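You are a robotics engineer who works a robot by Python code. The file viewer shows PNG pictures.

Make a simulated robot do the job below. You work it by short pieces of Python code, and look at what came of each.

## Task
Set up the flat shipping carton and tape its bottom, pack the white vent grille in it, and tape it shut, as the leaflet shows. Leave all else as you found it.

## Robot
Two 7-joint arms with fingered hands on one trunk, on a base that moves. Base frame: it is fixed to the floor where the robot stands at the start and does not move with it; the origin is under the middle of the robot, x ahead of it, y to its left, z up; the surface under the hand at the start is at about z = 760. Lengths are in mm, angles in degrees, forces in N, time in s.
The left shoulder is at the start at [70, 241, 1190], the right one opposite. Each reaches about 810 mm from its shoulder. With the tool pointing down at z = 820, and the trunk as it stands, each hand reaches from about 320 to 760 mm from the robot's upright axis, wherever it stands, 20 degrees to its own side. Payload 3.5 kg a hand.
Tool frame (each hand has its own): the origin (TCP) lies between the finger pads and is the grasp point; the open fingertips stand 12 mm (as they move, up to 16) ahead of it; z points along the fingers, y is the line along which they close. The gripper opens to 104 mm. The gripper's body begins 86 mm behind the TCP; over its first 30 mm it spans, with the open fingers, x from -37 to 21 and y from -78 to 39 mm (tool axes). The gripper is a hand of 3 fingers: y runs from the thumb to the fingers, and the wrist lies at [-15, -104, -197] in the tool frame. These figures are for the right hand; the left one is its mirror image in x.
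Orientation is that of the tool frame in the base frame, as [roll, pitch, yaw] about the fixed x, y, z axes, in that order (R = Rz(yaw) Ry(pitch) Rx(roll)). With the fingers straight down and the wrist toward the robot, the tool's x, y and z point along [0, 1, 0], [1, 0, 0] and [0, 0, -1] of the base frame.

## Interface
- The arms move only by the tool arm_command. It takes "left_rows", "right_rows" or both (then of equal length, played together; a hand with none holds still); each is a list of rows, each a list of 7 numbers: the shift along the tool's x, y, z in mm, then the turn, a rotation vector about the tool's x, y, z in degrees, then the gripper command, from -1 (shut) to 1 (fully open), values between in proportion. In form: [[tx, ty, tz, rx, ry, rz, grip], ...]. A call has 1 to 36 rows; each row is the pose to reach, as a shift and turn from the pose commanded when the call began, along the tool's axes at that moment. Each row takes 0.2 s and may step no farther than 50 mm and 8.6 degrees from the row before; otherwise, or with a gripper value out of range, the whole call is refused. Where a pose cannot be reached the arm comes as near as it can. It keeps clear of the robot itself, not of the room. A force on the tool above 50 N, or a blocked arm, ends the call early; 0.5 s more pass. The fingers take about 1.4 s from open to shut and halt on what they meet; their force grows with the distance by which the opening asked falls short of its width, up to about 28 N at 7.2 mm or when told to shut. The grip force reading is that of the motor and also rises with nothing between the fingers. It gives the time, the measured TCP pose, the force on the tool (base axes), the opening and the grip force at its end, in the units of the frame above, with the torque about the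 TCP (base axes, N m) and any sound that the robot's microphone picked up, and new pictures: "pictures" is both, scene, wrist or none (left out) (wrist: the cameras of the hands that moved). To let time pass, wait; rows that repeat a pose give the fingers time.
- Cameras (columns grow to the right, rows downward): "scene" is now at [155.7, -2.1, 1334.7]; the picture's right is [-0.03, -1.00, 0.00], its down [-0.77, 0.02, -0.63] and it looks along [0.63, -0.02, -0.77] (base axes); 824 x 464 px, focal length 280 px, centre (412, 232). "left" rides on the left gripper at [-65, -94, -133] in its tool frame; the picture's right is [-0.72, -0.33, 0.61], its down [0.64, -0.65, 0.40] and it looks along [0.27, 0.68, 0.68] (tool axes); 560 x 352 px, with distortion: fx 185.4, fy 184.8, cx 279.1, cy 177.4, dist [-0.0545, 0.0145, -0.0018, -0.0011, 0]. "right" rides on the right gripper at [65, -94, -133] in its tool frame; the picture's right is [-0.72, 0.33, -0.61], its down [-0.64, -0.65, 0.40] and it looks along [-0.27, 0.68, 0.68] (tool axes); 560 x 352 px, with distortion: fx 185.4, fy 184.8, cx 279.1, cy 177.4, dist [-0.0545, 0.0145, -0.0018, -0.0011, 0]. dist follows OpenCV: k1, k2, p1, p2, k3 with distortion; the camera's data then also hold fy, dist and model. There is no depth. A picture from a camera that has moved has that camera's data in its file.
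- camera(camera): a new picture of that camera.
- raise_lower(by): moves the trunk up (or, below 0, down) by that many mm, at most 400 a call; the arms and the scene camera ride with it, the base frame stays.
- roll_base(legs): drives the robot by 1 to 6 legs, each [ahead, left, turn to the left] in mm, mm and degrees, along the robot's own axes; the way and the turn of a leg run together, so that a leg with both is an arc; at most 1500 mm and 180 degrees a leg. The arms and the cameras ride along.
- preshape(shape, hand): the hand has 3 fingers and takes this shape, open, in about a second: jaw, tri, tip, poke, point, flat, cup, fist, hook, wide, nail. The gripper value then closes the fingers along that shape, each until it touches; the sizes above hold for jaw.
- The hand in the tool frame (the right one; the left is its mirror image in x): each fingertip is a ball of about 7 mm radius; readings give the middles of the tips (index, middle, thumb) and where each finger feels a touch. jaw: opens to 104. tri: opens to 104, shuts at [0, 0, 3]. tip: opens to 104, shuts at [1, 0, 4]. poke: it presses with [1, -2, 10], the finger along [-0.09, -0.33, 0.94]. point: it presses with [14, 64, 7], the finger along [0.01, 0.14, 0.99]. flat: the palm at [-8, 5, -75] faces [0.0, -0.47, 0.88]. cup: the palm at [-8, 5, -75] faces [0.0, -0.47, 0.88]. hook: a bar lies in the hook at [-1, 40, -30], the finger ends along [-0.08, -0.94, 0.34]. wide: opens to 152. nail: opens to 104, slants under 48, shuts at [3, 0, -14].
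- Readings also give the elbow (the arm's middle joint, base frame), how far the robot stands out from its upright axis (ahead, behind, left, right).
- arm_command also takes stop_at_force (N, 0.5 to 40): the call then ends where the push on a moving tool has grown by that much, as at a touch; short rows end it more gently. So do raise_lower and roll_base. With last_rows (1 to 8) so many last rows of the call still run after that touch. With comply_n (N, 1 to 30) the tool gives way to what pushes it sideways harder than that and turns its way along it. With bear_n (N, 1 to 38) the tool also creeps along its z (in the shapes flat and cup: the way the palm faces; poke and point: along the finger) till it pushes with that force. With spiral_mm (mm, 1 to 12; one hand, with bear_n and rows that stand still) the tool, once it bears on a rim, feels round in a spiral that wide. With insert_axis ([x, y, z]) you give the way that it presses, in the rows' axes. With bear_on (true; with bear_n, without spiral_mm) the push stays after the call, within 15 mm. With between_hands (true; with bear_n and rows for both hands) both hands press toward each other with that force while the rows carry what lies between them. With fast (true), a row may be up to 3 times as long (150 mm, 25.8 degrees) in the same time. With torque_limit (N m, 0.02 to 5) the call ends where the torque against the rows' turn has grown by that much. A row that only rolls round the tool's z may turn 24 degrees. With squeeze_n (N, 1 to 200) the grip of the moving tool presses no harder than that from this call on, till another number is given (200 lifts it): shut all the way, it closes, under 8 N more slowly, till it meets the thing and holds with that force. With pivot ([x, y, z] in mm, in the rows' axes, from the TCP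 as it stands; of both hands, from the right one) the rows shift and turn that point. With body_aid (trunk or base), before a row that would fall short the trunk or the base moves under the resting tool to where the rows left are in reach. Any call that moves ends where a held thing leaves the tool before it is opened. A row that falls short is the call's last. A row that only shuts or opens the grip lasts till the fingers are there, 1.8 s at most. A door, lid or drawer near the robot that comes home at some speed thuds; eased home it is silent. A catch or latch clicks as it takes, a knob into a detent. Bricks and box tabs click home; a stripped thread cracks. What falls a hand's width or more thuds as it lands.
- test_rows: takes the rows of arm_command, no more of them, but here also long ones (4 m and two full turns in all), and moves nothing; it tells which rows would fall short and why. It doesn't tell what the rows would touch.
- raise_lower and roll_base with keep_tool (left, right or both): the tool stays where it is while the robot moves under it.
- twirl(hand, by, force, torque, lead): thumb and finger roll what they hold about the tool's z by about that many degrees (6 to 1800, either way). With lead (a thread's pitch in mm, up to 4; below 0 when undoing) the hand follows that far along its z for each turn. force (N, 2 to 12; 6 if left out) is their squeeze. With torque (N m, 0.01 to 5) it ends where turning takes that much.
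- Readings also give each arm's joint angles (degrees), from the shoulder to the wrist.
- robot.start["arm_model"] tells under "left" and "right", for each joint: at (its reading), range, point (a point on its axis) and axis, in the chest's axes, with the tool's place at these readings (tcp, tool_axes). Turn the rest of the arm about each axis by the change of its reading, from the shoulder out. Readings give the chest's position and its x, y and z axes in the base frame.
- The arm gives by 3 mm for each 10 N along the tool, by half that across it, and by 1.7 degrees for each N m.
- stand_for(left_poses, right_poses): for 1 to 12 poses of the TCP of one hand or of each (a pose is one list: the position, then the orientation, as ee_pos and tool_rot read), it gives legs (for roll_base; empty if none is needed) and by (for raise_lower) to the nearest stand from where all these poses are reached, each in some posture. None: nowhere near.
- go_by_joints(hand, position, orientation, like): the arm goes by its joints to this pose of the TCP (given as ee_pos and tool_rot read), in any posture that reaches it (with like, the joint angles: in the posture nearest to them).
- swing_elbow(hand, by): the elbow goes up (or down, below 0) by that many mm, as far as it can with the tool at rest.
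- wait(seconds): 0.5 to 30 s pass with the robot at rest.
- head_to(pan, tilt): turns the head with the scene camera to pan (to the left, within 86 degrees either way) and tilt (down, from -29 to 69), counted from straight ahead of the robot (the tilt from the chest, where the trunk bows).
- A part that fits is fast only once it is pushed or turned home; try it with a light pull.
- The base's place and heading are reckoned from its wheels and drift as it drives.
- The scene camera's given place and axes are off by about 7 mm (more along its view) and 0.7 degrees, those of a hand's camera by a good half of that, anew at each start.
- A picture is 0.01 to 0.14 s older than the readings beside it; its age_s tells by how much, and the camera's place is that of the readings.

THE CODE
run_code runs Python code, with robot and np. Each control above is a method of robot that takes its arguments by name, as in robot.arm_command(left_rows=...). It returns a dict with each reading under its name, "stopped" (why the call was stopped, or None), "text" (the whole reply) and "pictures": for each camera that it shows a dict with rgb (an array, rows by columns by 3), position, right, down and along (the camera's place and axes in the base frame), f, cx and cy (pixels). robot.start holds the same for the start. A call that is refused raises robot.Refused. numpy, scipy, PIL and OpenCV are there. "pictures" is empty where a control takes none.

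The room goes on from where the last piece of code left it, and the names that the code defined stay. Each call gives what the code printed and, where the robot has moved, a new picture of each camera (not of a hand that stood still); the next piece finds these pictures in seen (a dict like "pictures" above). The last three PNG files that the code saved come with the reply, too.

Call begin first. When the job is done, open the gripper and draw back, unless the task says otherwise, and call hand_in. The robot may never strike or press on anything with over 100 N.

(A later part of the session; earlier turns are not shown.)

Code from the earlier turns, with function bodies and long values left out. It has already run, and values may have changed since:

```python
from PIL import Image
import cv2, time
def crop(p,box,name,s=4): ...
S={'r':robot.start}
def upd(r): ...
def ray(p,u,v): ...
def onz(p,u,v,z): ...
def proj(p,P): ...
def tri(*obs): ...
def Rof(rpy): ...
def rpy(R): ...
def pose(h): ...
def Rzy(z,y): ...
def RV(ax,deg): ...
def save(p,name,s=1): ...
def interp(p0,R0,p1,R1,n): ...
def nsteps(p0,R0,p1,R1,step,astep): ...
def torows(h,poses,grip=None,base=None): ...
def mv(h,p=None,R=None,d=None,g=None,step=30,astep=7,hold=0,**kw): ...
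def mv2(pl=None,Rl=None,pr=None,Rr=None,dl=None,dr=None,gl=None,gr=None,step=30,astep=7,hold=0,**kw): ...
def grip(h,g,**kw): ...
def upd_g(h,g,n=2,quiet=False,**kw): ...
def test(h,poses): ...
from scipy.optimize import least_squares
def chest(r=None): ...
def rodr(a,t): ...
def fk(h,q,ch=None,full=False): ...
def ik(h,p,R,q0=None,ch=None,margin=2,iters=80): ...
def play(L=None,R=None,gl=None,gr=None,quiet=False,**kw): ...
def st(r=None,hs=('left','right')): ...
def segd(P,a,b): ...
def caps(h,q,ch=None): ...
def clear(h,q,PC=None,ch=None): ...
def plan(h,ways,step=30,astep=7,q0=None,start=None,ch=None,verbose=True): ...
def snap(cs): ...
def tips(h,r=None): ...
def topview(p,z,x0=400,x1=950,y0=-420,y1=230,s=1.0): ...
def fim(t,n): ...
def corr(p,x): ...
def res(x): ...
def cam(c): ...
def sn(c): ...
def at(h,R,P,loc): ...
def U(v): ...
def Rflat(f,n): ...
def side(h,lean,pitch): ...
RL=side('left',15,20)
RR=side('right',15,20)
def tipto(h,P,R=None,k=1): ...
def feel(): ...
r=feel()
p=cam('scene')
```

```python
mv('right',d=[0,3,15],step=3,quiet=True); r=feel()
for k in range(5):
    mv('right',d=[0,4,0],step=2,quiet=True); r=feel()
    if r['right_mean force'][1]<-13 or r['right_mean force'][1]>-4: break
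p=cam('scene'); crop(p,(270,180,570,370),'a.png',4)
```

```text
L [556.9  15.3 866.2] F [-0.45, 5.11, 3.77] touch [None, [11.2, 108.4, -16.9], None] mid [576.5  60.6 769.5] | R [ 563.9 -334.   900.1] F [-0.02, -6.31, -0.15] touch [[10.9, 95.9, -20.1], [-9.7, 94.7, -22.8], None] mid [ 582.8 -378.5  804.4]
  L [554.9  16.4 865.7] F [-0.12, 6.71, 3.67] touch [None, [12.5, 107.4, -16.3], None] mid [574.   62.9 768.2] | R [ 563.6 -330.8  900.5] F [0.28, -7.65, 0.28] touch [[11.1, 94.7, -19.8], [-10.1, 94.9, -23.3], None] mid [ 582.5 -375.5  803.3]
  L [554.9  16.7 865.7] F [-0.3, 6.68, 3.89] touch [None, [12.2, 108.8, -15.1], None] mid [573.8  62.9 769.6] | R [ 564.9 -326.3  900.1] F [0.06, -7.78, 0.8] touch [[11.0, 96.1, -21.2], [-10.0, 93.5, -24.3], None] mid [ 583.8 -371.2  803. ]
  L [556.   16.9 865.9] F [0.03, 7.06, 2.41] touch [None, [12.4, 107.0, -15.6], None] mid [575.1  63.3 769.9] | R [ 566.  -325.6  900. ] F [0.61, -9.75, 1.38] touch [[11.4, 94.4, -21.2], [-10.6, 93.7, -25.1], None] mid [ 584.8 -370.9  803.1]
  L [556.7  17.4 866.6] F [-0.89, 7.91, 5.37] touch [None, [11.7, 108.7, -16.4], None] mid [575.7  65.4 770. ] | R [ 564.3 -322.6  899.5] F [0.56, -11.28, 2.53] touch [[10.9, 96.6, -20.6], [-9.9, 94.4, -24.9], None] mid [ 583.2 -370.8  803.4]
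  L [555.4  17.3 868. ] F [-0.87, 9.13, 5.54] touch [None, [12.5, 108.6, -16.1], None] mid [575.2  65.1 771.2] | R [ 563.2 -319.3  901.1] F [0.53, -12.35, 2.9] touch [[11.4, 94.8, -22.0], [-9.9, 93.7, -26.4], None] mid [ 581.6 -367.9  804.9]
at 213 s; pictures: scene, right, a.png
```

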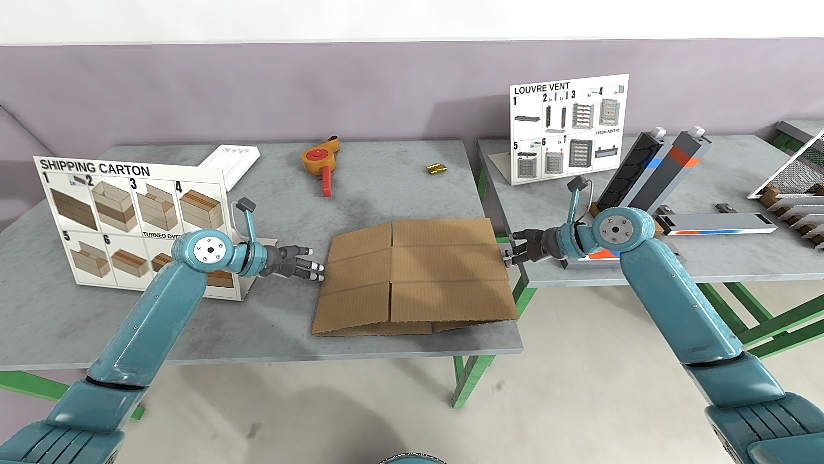

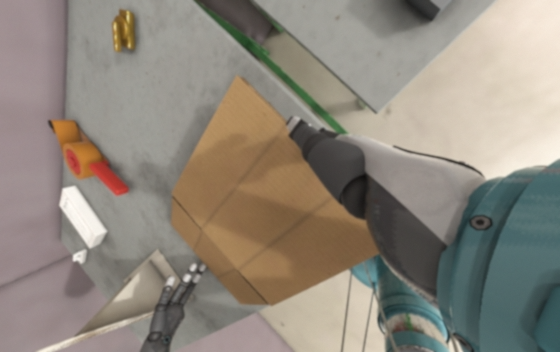

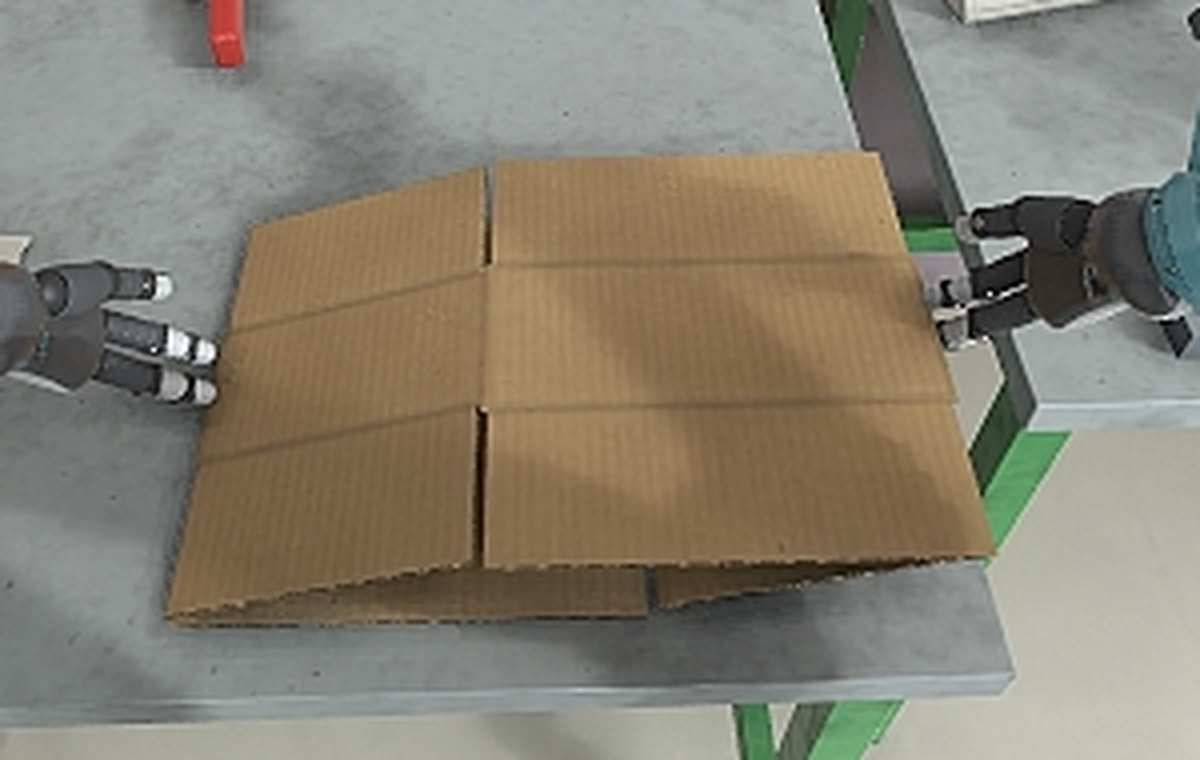

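```python
def arc(t0,t1,extra=(0,0,0),n=None):
    p,R=pose('right');n=n or int(abs(t1-t0)/2)+1;ps=[]
    for k in range(1,n+1):
        t=np.radians(t0+(t1-t0)*k/n);a=np.radians(t0)
        ps.append((p+177*np.array([0,np.cos(a)-np.cos(t),np.sin(t)-np.sin(a)])+np.array(extra)*k/n,R))
    return play(R=ps,quiet=True)
arc(18,30,(0,-4,0)); feel()
arc(30,45); feel()
p=cam('scene'); crop(p,(270,150,570,370),'a.png',4)
```

```text
L [555.7  19.  865.5] F [-1.05, 10.67, 4.55] touch [None, [11.5, 107.5, -15.2], None] mid [574.3  66.3 769.4] | R [ 563.3 -306.   935.2] F [-0.23, -9.2, 3.93] touch [[10.6, 95.2, -20.9], [-10.5, 90.1, -25.8], None] mid [ 581.4 -350.1  840.6]
  L [556.1  18.8 865.5] F [-0.54, 9.95, 4.81] touch [None, [11.9, 108.5, -15.9], None] mid [575.   66.7 770.9] | R [ 564.3 -278.3  972.8] F [-0.2, -7.83, 5.48] touch [[9.7, 94.6, -19.3], None, None] mid [ 583.3 -324.5  877.2]
at 219 s; pictures: scene, right, a.png
```

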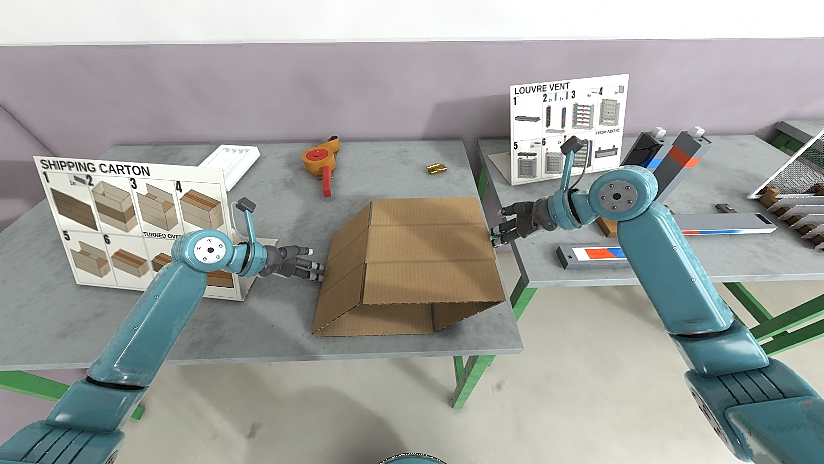

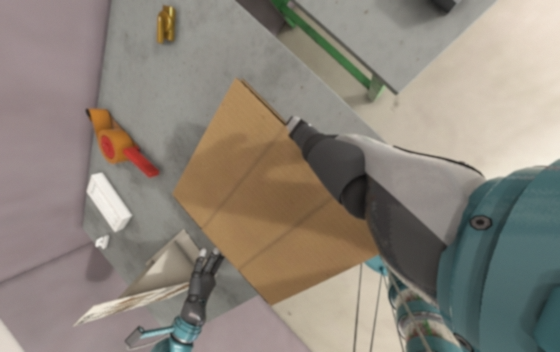

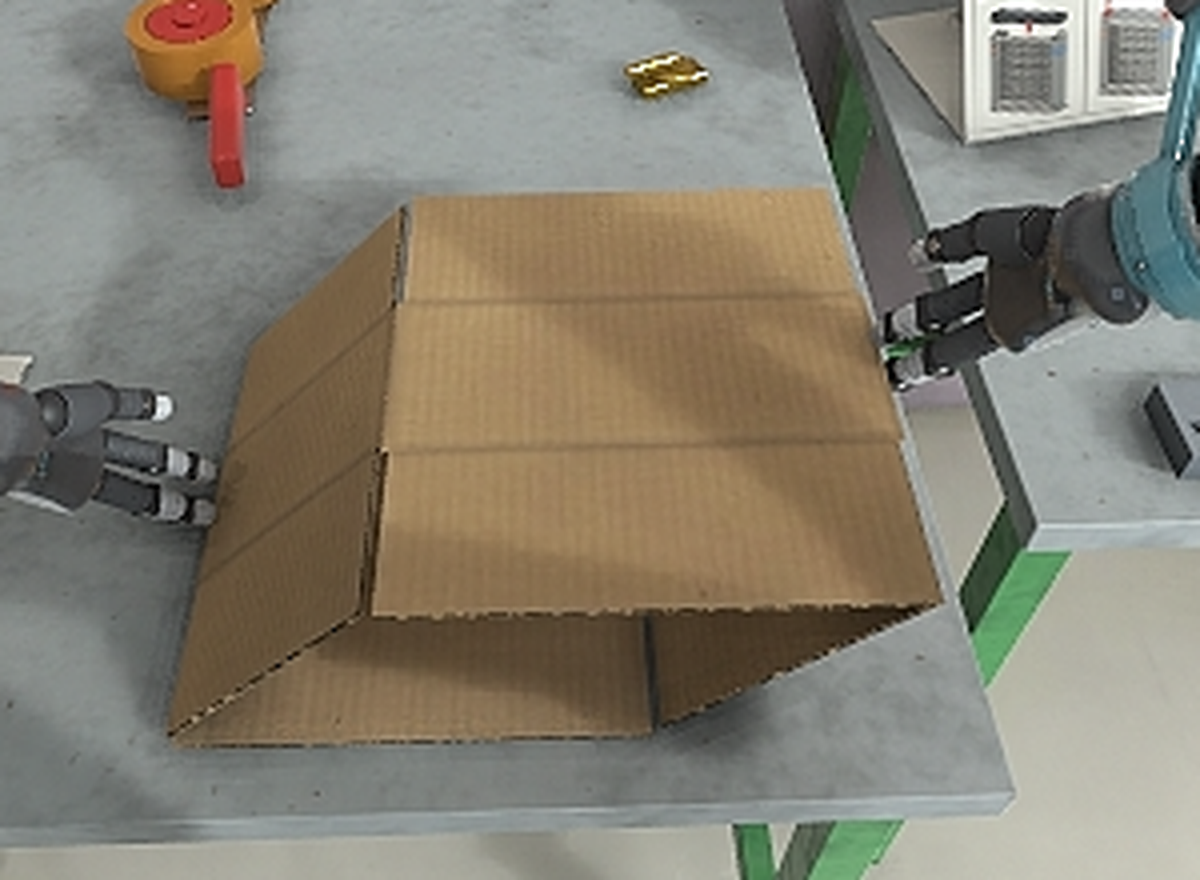

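```python
arc(45,60,(0,-3,2)); feel()
arc(60,75); feel()
p=cam('scene'); crop(p,(270,130,570,370),'a.png',4)
```

```text
L [556.3  16.2 865.6] F [-0.22, 7.23, 2.85] touch [None, [11.8, 106.2, -14.6], None] mid [575.4  62.1 770. ] | R [ 563.6 -242.9 1004.1] F [-0.21, -4.14, 3.99] touch [[11.2, 96.7, -19.1], [-9.7, 102.1, -15.3], None] mid [ 582.9 -288.5  906.9]
  L [555.5  13.2 865.9] F [-0.53, 1.1, 0.61] touch [None, [10.9, 104.0, -10.7], None] mid [574.9  53.9 769.6] | R [ 563.6 -199.9 1020.6] F [0.68, -0.83, 0.08] touch [[10.8, 94.4, -19.7], None, None] mid [ 582.6 -250.   920.5]
at 224 s; pictures: scene, right, left, a.png
```

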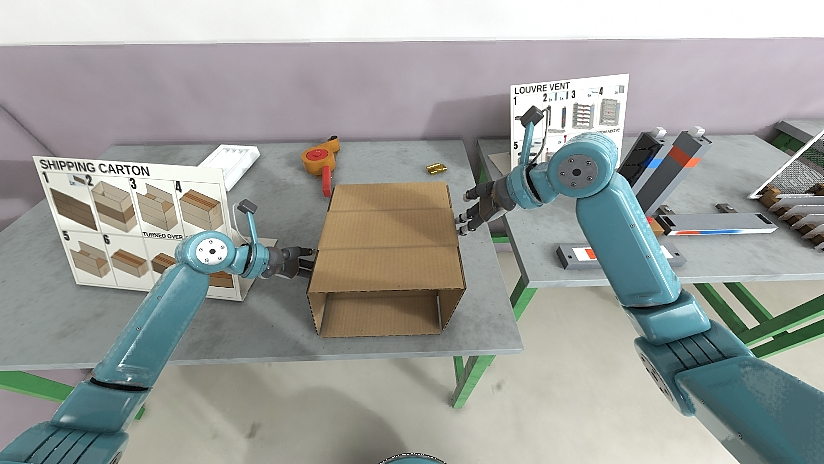

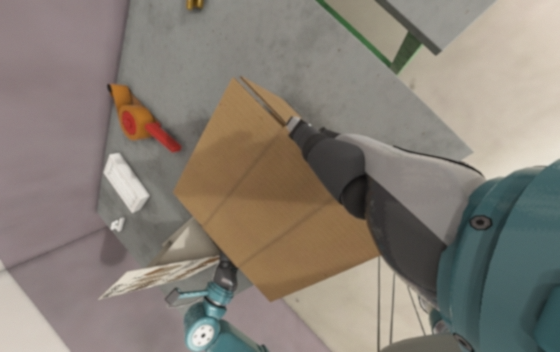

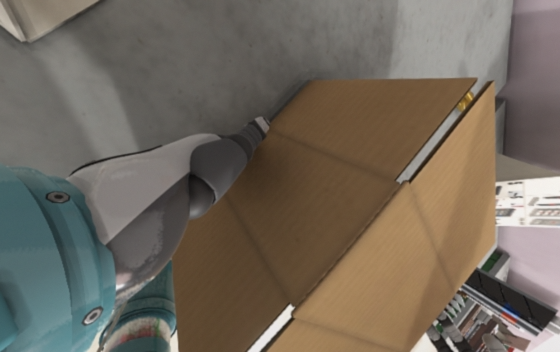

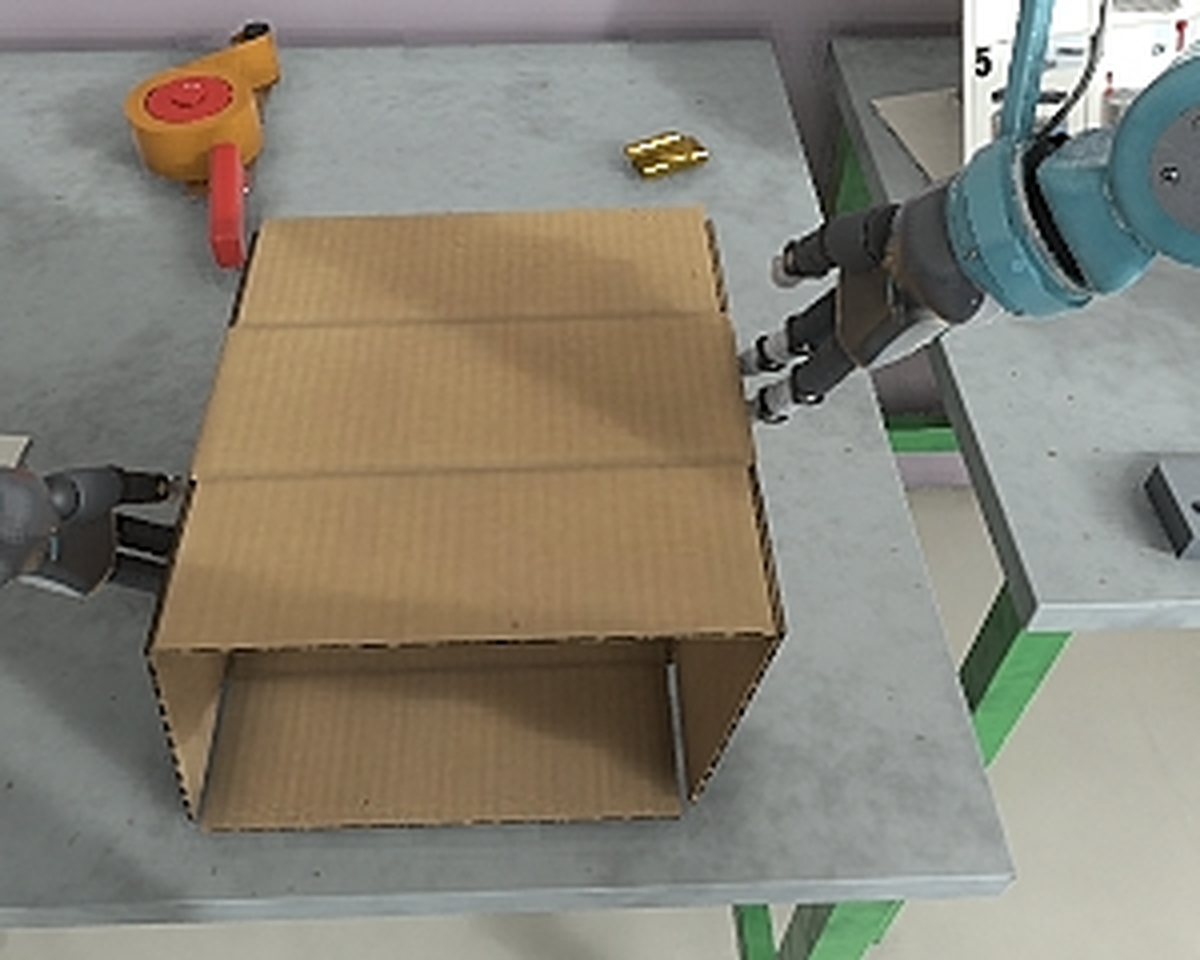

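```python
def fitpar(p,px,x):
    out=[]
    for u,v in px:
        o,d=ray(p,u,v);out.append(o+d*(x-o[0])/d[0])
    return np.array(out)
print(fitpar(p,[(270+150/4,130+652/4),(270+784/4,130+634/4),(270+690/4,130+808/4),(270+198/4,130+828/4)],437))
mv('right',d=[0,46,-8],step=5,quiet=True); feel()
pA=cam('scene')
mv('right',d=[0,-40,-4],step=4,quiet=True); feel()
upd(robot.wait(seconds=1.5))
p=cam('scene')
Image.fromarray(np.hstack([cv2.resize(np.asarray(q['rgb'],np.uint8)[150:360,280:520],None,fx=3.5,fy=3.5,interpolation=cv2.INTER_CUBIC) for q in (pA,p)])).save('a.png')
```

```text
[[ 437.     18.48  937.42]
 [ 437.   -243.32  946.67]
 [ 437.   -218.83  772.48]
 [ 437.     43.45  753.45]]
  L [555.3  13.1 866.1] F [-0.51, 1.81, 3.18] touch [[-12.1, 94.1, -20.0], [14.0, 112.5, -18.3], None] mid [574.7  57.7 769.6] | R [ 562.9 -153.4 1013. ] F [0.16, -1.44, 1.11] touch [None, [-12.2, 104.3, -14.0], None] mid [ 581.5 -196.6  916. ]
  L [555.   13.9 865.9] F [0.36, 1.66, 2.96] touch [None, [13.5, 111.7, -17.2], None] mid [574.3  58.1 769. ] | R [ 562.7 -193.5 1008.8] F [-0.07, -0.79, 0.35] touch [None, [-10.9, 105.0, -14.5], None] mid [ 582.1 -238.3  910.3]
at 232 s; pictures: scene, right, a.png
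```

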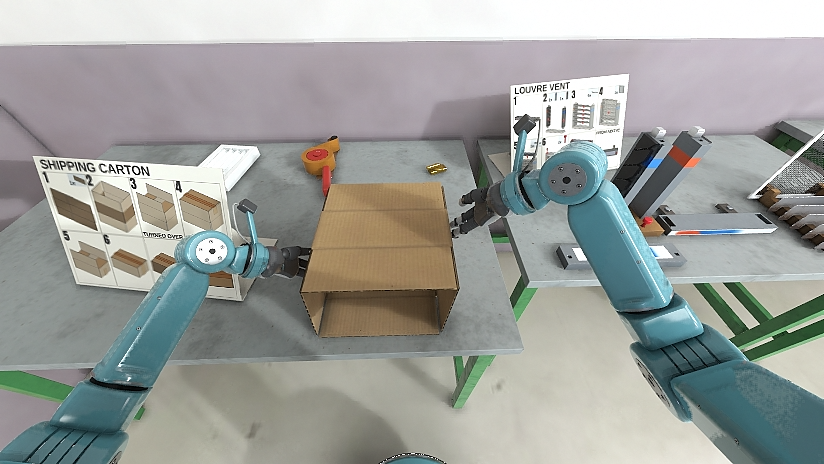

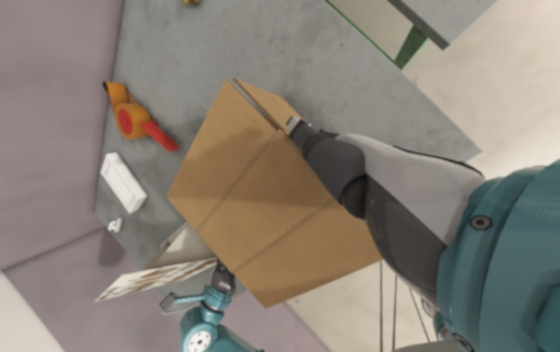

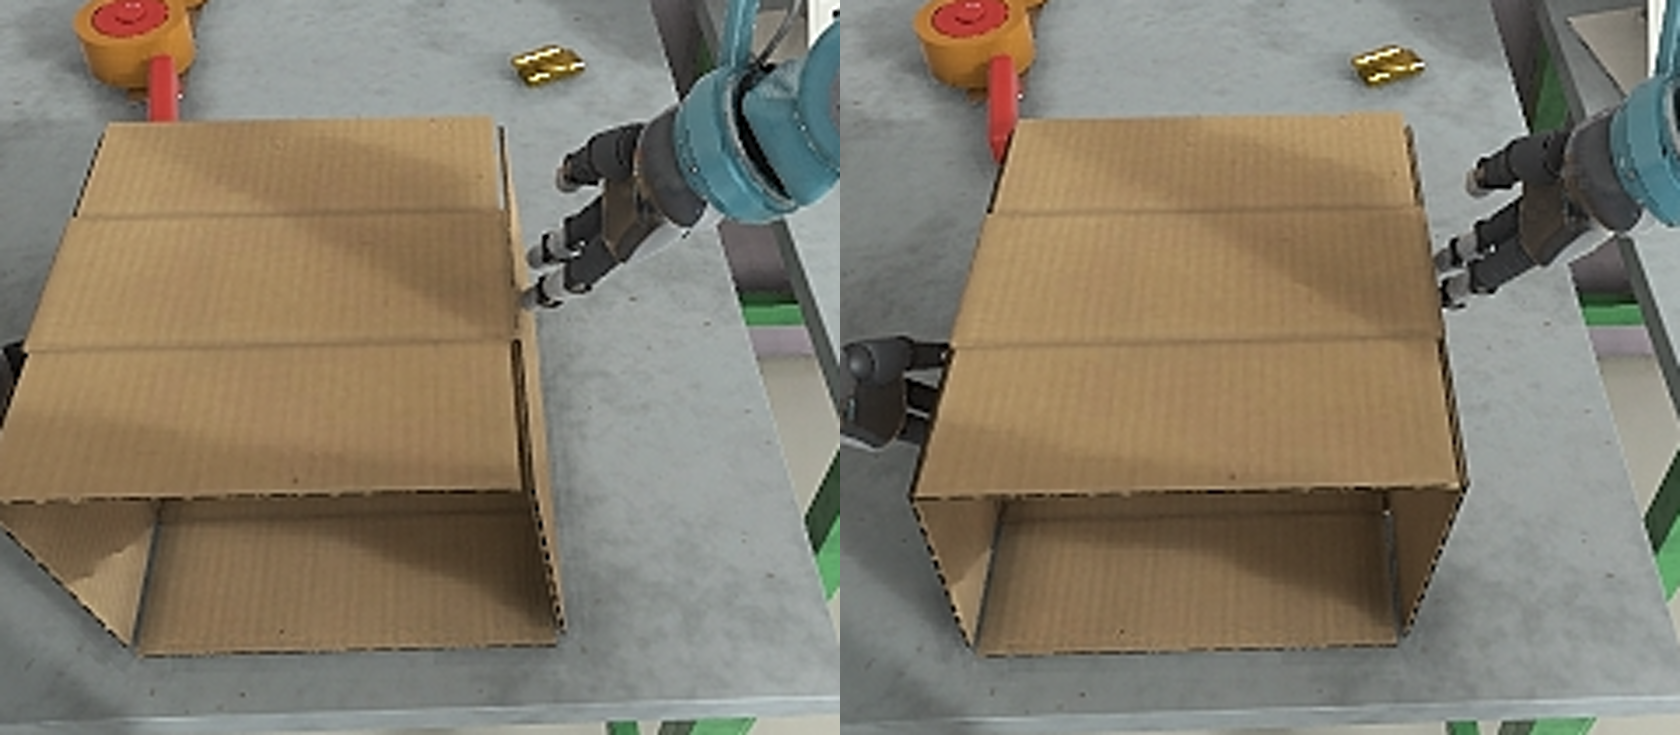

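```python
mv('right',d=[0,-25,-6],step=4,quiet=True); feel()
mv('right',d=[0,-25,-10],step=4,quiet=True); feel()
upd(robot.wait(seconds=1.5));feel()
p=cam('scene');crop(p,(270,130,570,370),'a.png',4)
```

```text
L [556.4  12.6 865.3] F [0.21, 1.58, 0.87] touch [None, [12.2, 102.8, -10.3], None] mid [574.4  52.4 770.5] | R [ 562.1 -218.8 1002.5] F [0.21, -0.14, 0.1] touch [[12.8, 92.8, -19.7], None, None] mid [ 581.3 -262.7  905.2]
  L [556.   12.9 866.9] F [-1.07, 1.11, 4.2] touch [None, [15.3, 115.4, -20.1], None] mid [575.2  57.5 768.7] | R [ 563.2 -241.7  992.7] F [-0.23, -0.3, 0.08] touch None mid [ 582.3 -285.3  895.3]
  L [556.2  13.  866.4] F [-0.32, 1.04, 2.7] touch [None, [14.6, 113.8, -18.4], None] mid [575.8  56.5 768.6] | R [ 563.3 -241.7  992.6] F [-0.1, -0.15, 0.52] touch None mid [ 582.4 -285.3  895.2]
at 239 s; pictures: scene, right, a.png
```

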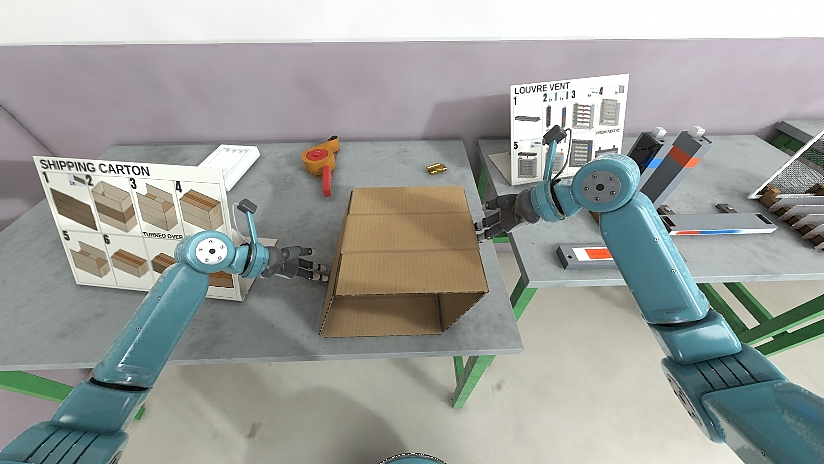

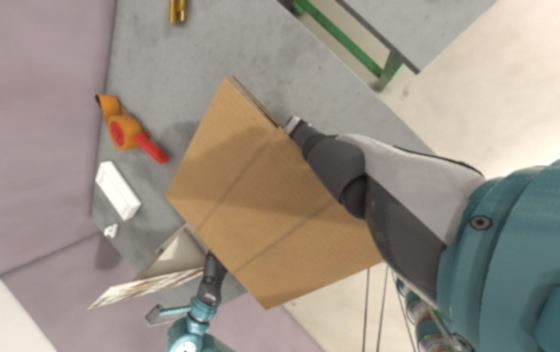

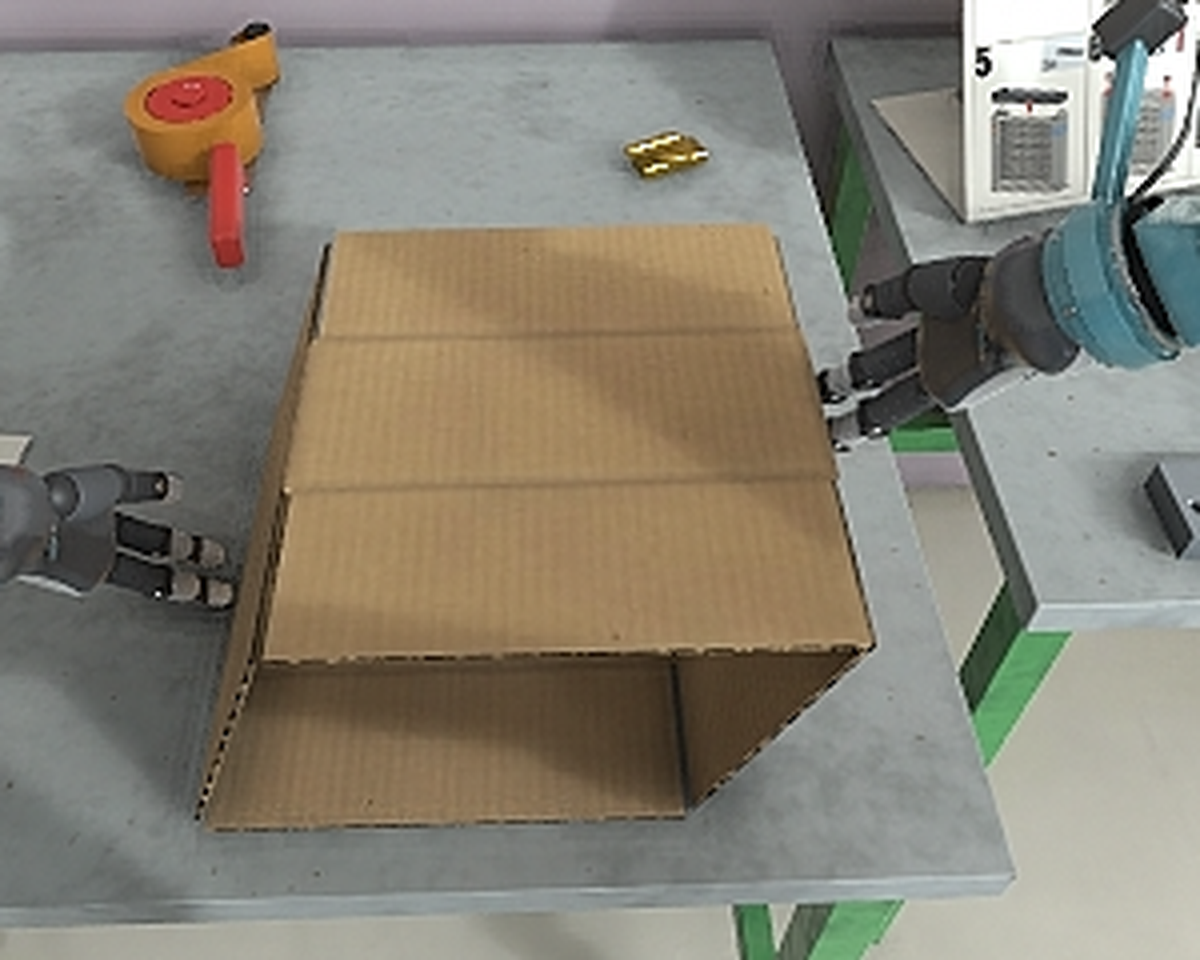

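```python
mv2(dl=[0,-75,1.5],dr=[0,-75,0],step=6,quiet=True); feel()
RL2=side('left',42,25)
t=tips('left')[1]
Pn=at('left',RL2,[t[0],t[1]+6,771],[11,104,-17])
x=plan('left',[(Pn,RL2)],astep=3,step=8)
```

```text
L [555.2 -63.  868.8] F [0.05, 0.76, 1.1] touch [None, [11.8, 107.6, -14.3], None] mid [573.9 -19.7 771.2] | R [ 563.6 -316.9  992.6] F [0.12, 0.03, 0.2] touch None mid [ 582.9 -360.6  895.3]
  [548.  -7. 874.] q [ 15.  21.  -4.  87.  88. -66.  83.] err 0.0 leaflet (74, 'cam')
at 243 s; pictures: scene, right, left
```

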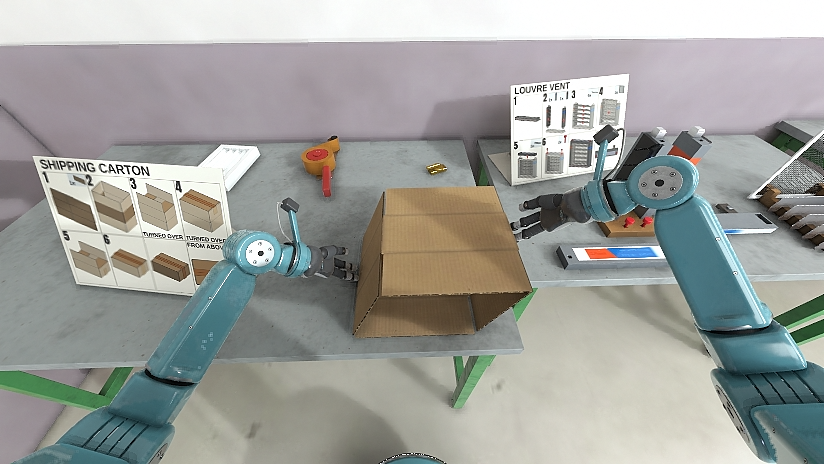

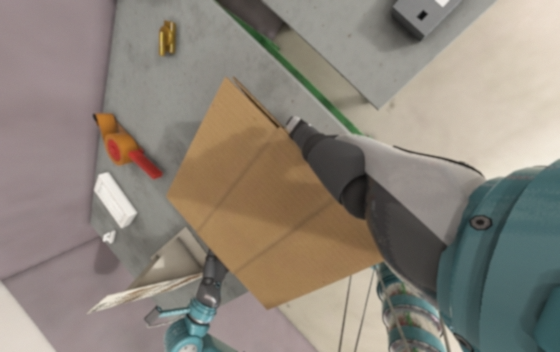

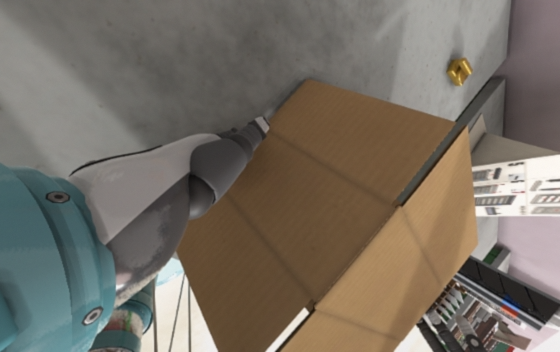

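```python
def pivot_path(h,loc,P1,R1,step=8,astep=3):
    p,R=pose(h);loc=np.array(loc,float);P0=p+R@loc
    return [(pp-RR@loc,RR) for pp,RR in interp(P0,R,np.array(P1,float),R1,nsteps(P0,R,np.array(P1,float),R1,step,astep))]
play(L=pivot_path('left',S['r']['left_fingertips'][1],[574,-15,773],RL2),quiet=True)
mv('left',d=[0,0,-6],step=2,stop_at_force=1.5,quiet=True); feel()
Hy=-279
def tipR(th,rad=150):
    t=np.radians(th);return np.array([582,Hy-rad*np.cos(t)-8*np.sin(t),762+rad*np.sin(t)-8*np.cos(t)])
locR=np.array([-11,105,-18.5])
def sweep(t0,t1,rad=150):
    ths=np.linspace(t0,t1,int(abs(t1-t0)/2.5)+2)
    return play(R=[(tipR(t,rad)-RR@locR,RR) for t in ths],quiet=True)
sweep(63,105); feel()
sweep(105,121); feel()
p=cam('scene');crop(p,(250,130,550,370),'a.png',4)
```

```text
STOPPED: stopped in row 3 (left hand): the force on the tool changed by as much as was asked; the commanded pose now lies on the row's line, as far along as the tool got
L [547.0, -9.2, 872.6] [-72.9, 18.6, -162.6] F [0.0, 0.4, 1.3] T [-0.03, -0.03, -0.01] w 0.0 gf 0.2 q [15, 20, -4, 87, 88, -66, 83]
   left_touch : [None, [15.4, 112.9, -17.5], None]
   stopped in row 3 (left hand) : the force on the tool changed by as much as was asked; the commanded pose now lies on the row's line, as far along as the tool got
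  L [547.   -9.2 872.3] F [0.41, 0.18, 0.96] touch None mid [573.3 -15.4 769.3] | R [ 563.6 -316.9  992.5] F [0.19, -0.21, 0.16] touch None mid [ 582.9 -360.6  895.2]
  L [547.2 -10.3 873.1] F [-0.2, -0.13, 3.44] touch [None, [13.6, 111.5, -17.5], None] mid [573.8 -16.2 769. ] | R [ 562.5 -206.8 1005.6] F [0.18, -1.05, -0.04] touch [None, [-12.0, 105.9, -13.7], None] mid [ 581.4 -250.8  908.6]
  L [549.  -10.2 873.3] F [-0.53, 2.39, 4.31] touch [None, [14.2, 111.0, -16.6], None] mid [575.1 -14.1 768.5] | R [ 563.5 -166.1  991.9] F [0.01, -1.52, 0.02] touch [None, [-13.0, 106.9, -12.5], None] mid [ 582.2 -208.4  894.2]
at 255 s; pictures: scene, right, left, a.png
```

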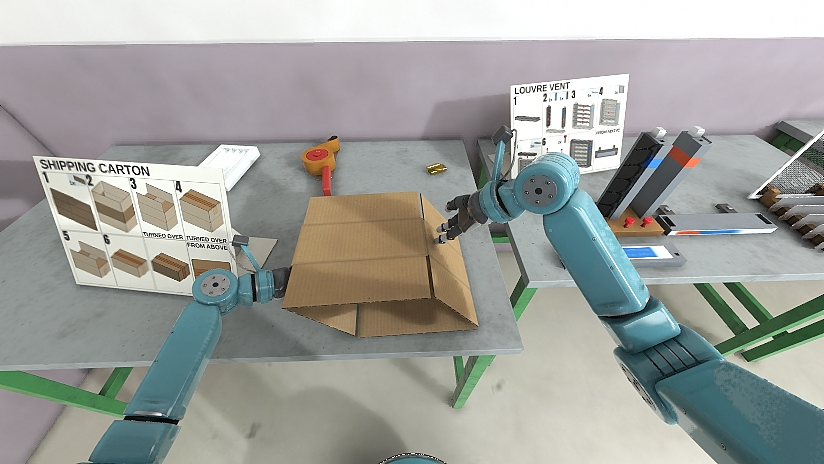

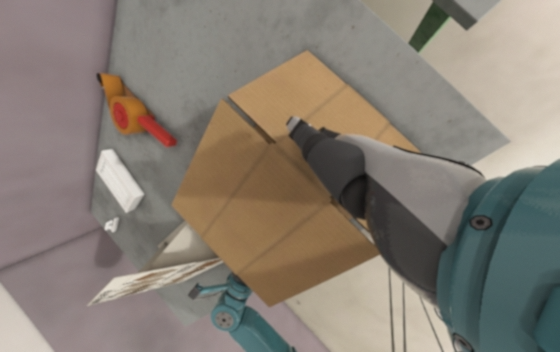

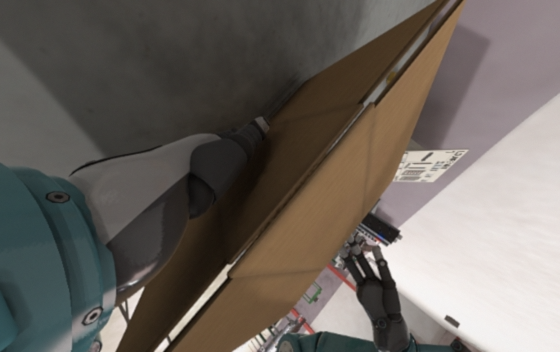

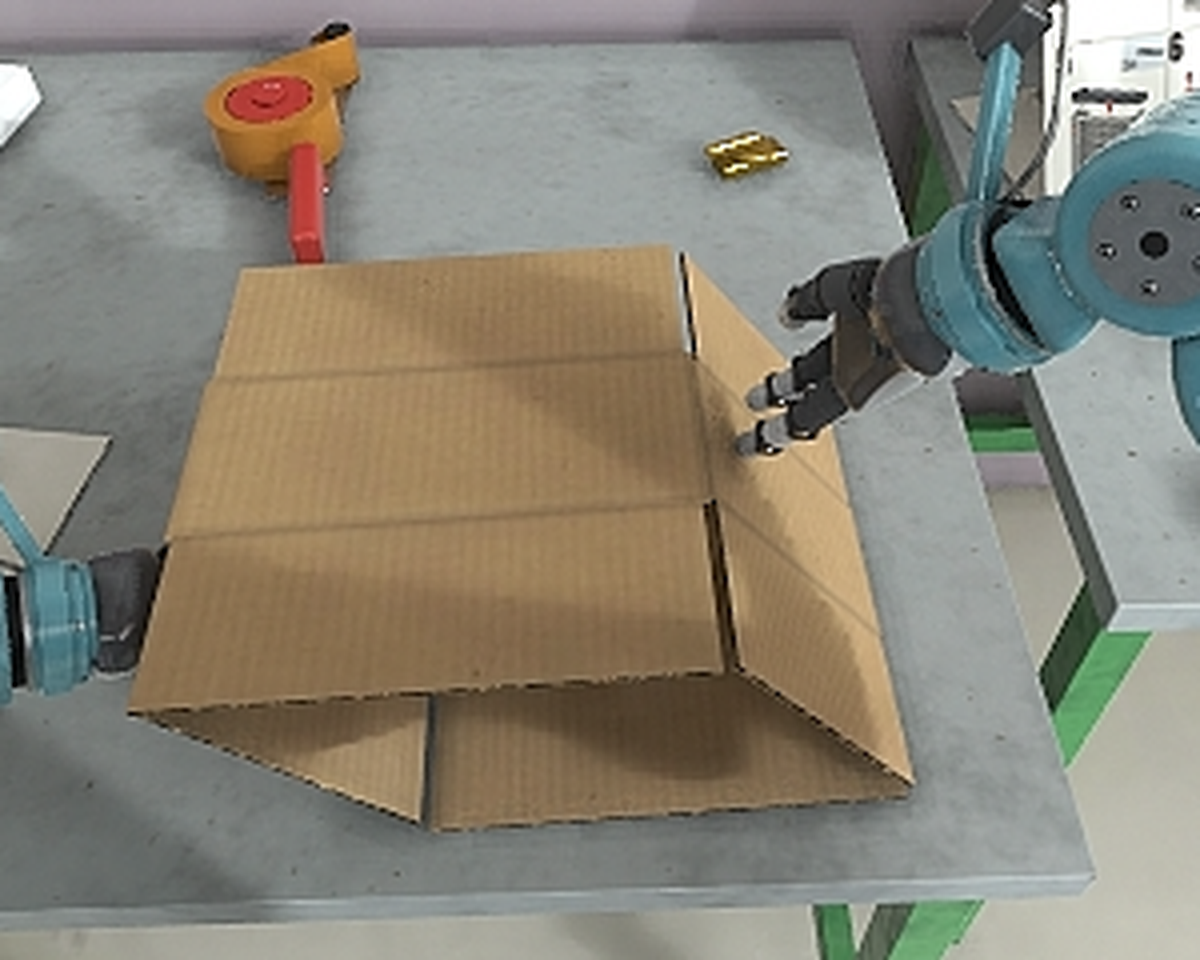

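```python
def px(box,s,pts): return [(box[0]+(u+.5)/s-.5,box[1]+(v+.5)/s-.5) for u,v in pts]
print(fitpar(p,px((250,130),4,[(128,712),(730,672),(912,790),(428,828)]),434))
upd(robot.wait(seconds=2))
sweep(121,80); feel()
upd(robot.wait(seconds=1))
p=cam('scene');crop(p,(250,130,550,370),'a.png',4)
```

```text
[[ 434.     75.62  893.24]
 [ 434.   -188.7   923.26]
 [ 434.   -287.02  802.03]
 [ 434.    -37.29  760.72]]
  L [547.  -10.5 874.5] F [-0.83, 1.08, 5.11] touch [None, [14.7, 115.5, -19.1], None] mid [573.1 -13.9 768.6] | R [ 564.3 -271.  1005. ] F [-0.16, -0.18, 0.11] touch None mid [ 582.9 -313.6  907.2]
at 263 s; pictures: scene, right, a.png
```

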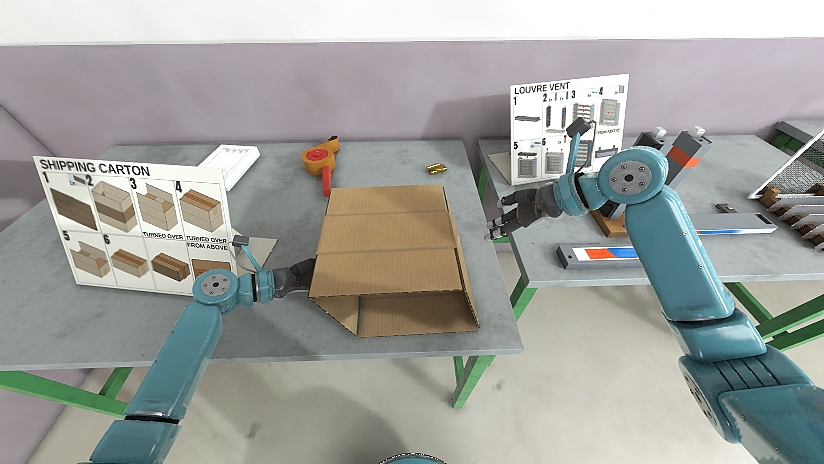

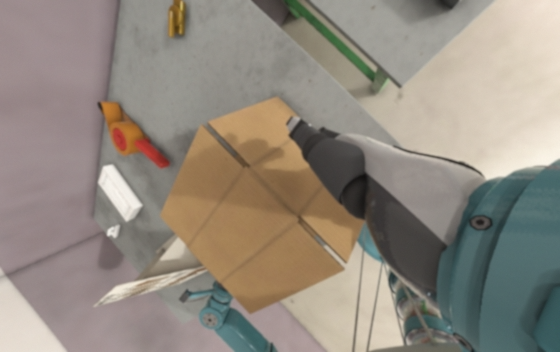

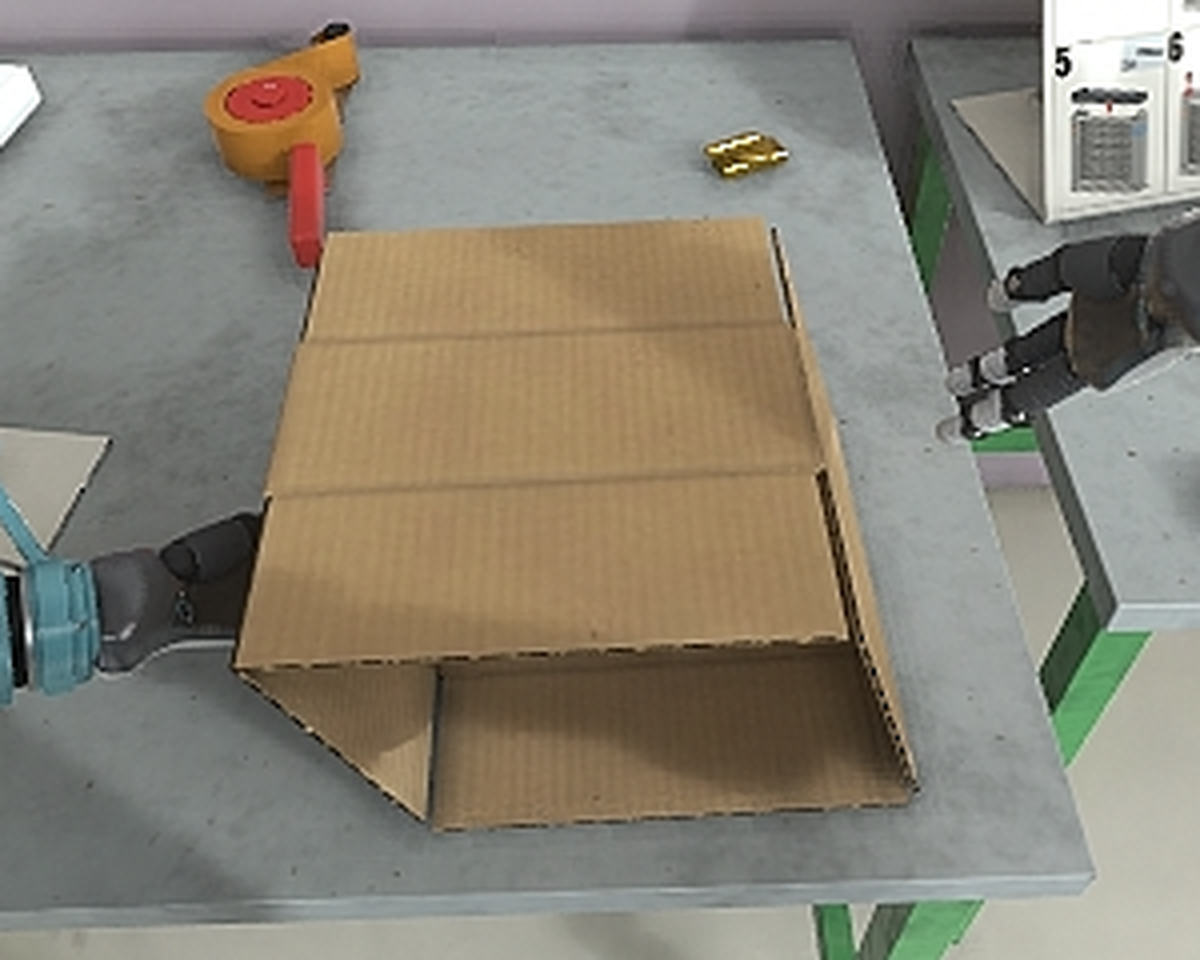

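```python
def fit_lying(p,obs,x0=(575,-25,0,100),show=True):
    # obs: dict name->(u,v). origin: left-bottom fold, mid band
    def model(x):
        X,Y,yaw,th,L,W=x;t=np.radians(th);Rz=RV([0,0,1],yaw);o=np.array([X,Y,762])
        up=np.array([0,-W*np.cos(t),W*np.sin(t)]);m=3
        d={'nbl':[-141.5,-m,0],'nbr':[-141.5,-L+m,0],'ntl':up+[-141.5,-m,2],'ntr':up+[-141.5,-L+m,2],'ftl':up+[141.5,-m,2],'ftr':up+[141.5,-L+m,2]}
        return {k:o+Rz@np.array(v,float) for k,v in d.items()}
    def f(x):
        M=model(x);return np.concatenate([proj(p,M[k])[0]-np.array(v) for k,v in obs.items()]+[[(x[4]-258)/5,(x[5]-177)/5]])
    s=least_squares(f,list(x0)+[258,177]);print('fit',s.x.round(1),'res',np.abs(s.fun).max().round(2));return s.x
fit_lying(p,dict(zip(['nbl','nbr','ntl','ntr','ftl','ftr'],px((250,130),4,[(436,830),(910,802),(238,668),(848,638),(328,234),(762,218)]))))
```

```text
fit [574.1 -32.    2.7 108.2 259.2 180.9] res 0.78
at 263 s; pictures: none, as the robot has not moved
```

```python
fit_lying(p,dict(zip(['nbl','nbr','ntl','ntr','ftl','ftr'],px((250,130),4,[(432,830),(908,797),(132,712),(730,672),(242,268),(670,245)]))))
locL=np.array([11,104,-17.])
RR2=side('right',35,22)
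# left hand out and up
mv('left',d=[0,25,8],step=10,quiet=True)
play(L=pivot_path('left',locL,[574,60,905],RL,step=15,astep=4),quiet=True)
play(R=pivot_path('right',locR,[586,-335,790],RR2,step=15,astep=4),quiet=True)
mv('right',at('right',RR2,[586,-306,778],locR),RR2,step=8,quiet=True)
mv('right',d=[0,0,-14],step=2,stop_at_force=1.5,quiet=True); feel()
```

```text
fit [571.8 -27.8   3.8 124.8 259.9 182.7] res 1.14
STOPPED: stopped in row 7 (right hand): the force on the tool changed by as much as was asked; the commanded pose now lies on the row's line, as far along as the tool got
R [564.9, -297.8, 873.3] [-80.7, -18.0, -13.2] F [0.5, -1.4, 0.3] T [0.01, 0.01, -0.02] w 96.1 gf 0.0 q [21, 24, -7, 86, 83, -69, 88]
   right_touch : [None, [-15.1, 113.3, -18.7], None]
   stopped in row 7 (right hand) : the force on the tool changed by as much as was asked; the commanded pose now lies on the row's line, as far along as the tool got
  L [ 556.    21.7 1001.5] F [0.31, -0.25, -0.01] touch None mid [575.1  64.  904.5] | R [ 564.9 -297.6  873.4] F [-0.19, 0.01, 1.15] touch [None, [-15.2, 114.4, -17.5], None] mid [ 587.1 -304.7  767.7]
at 272 s; pictures: scene, right, left
```

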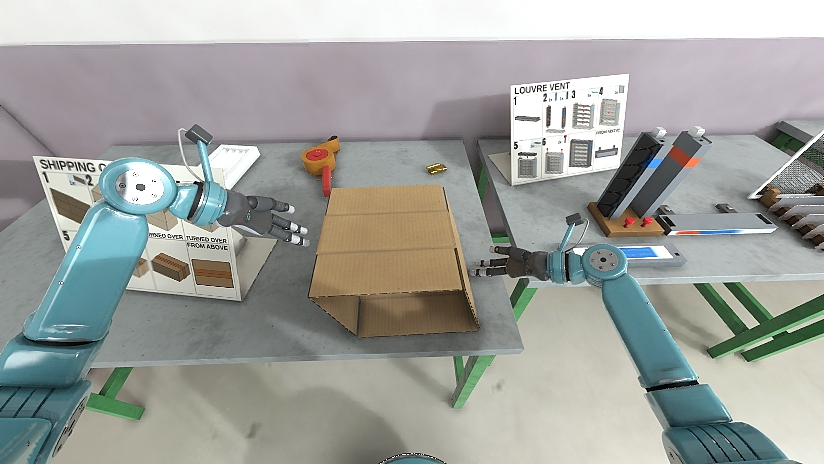

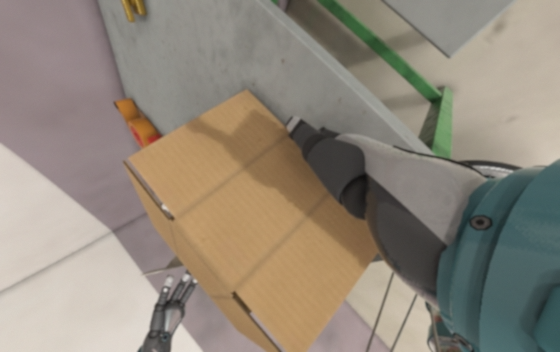

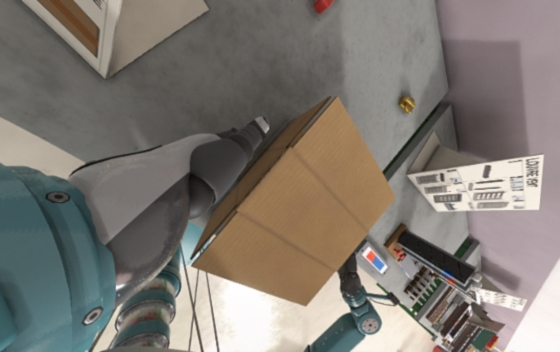

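```python
HyL=-36
def tipL(th,rad=150):
    t=np.radians(th);return np.array([575,HyL-rad*np.cos(t)+9*np.sin(t),762+rad*np.sin(t)+9*np.cos(t)])
def sweepL(t0,t1,rad=150):
    ths=np.linspace(t0,t1,int(abs(t1-t0)/2.5)+2)
    return play(L=[(tipL(t,rad)-RL@locL,RL) for t in ths],quiet=True)
sweepL(120,72); feel(); pA=cam('scene')
sweepL(72,105); feel(); upd(robot.wait(seconds=1))
p=cam('scene');crop(pA,(280,150,560,360),'a.png',4);crop(p,(280,150,560,360),'b.png',4)
```

```text
L [ 554.5 -114.4 1004.3] F [-0.12, 0.36, -0.46] touch [None, [12.5, 106.7, -12.7], None] mid [573.1 -69.9 906.1] | R [ 565.  -297.7  873.2] F [-0.23, -0.13, 0.27] touch [None, [-14.6, 112.8, -18.0], None] mid [ 587.5 -304.   768.2]
  L [ 556.9  -29.3 1000.4] F [0.06, 0.02, -0.16] touch None mid [575.3   9.2 904.6] | R [ 564.9 -297.8  873.1] F [0.02, 0.19, 0.46] touch [None, [-15.8, 114.6, -18.0], None] mid [ 586.1 -305.8  768.3]
at 283 s; pictures: scene, left, a.png, b.png
```

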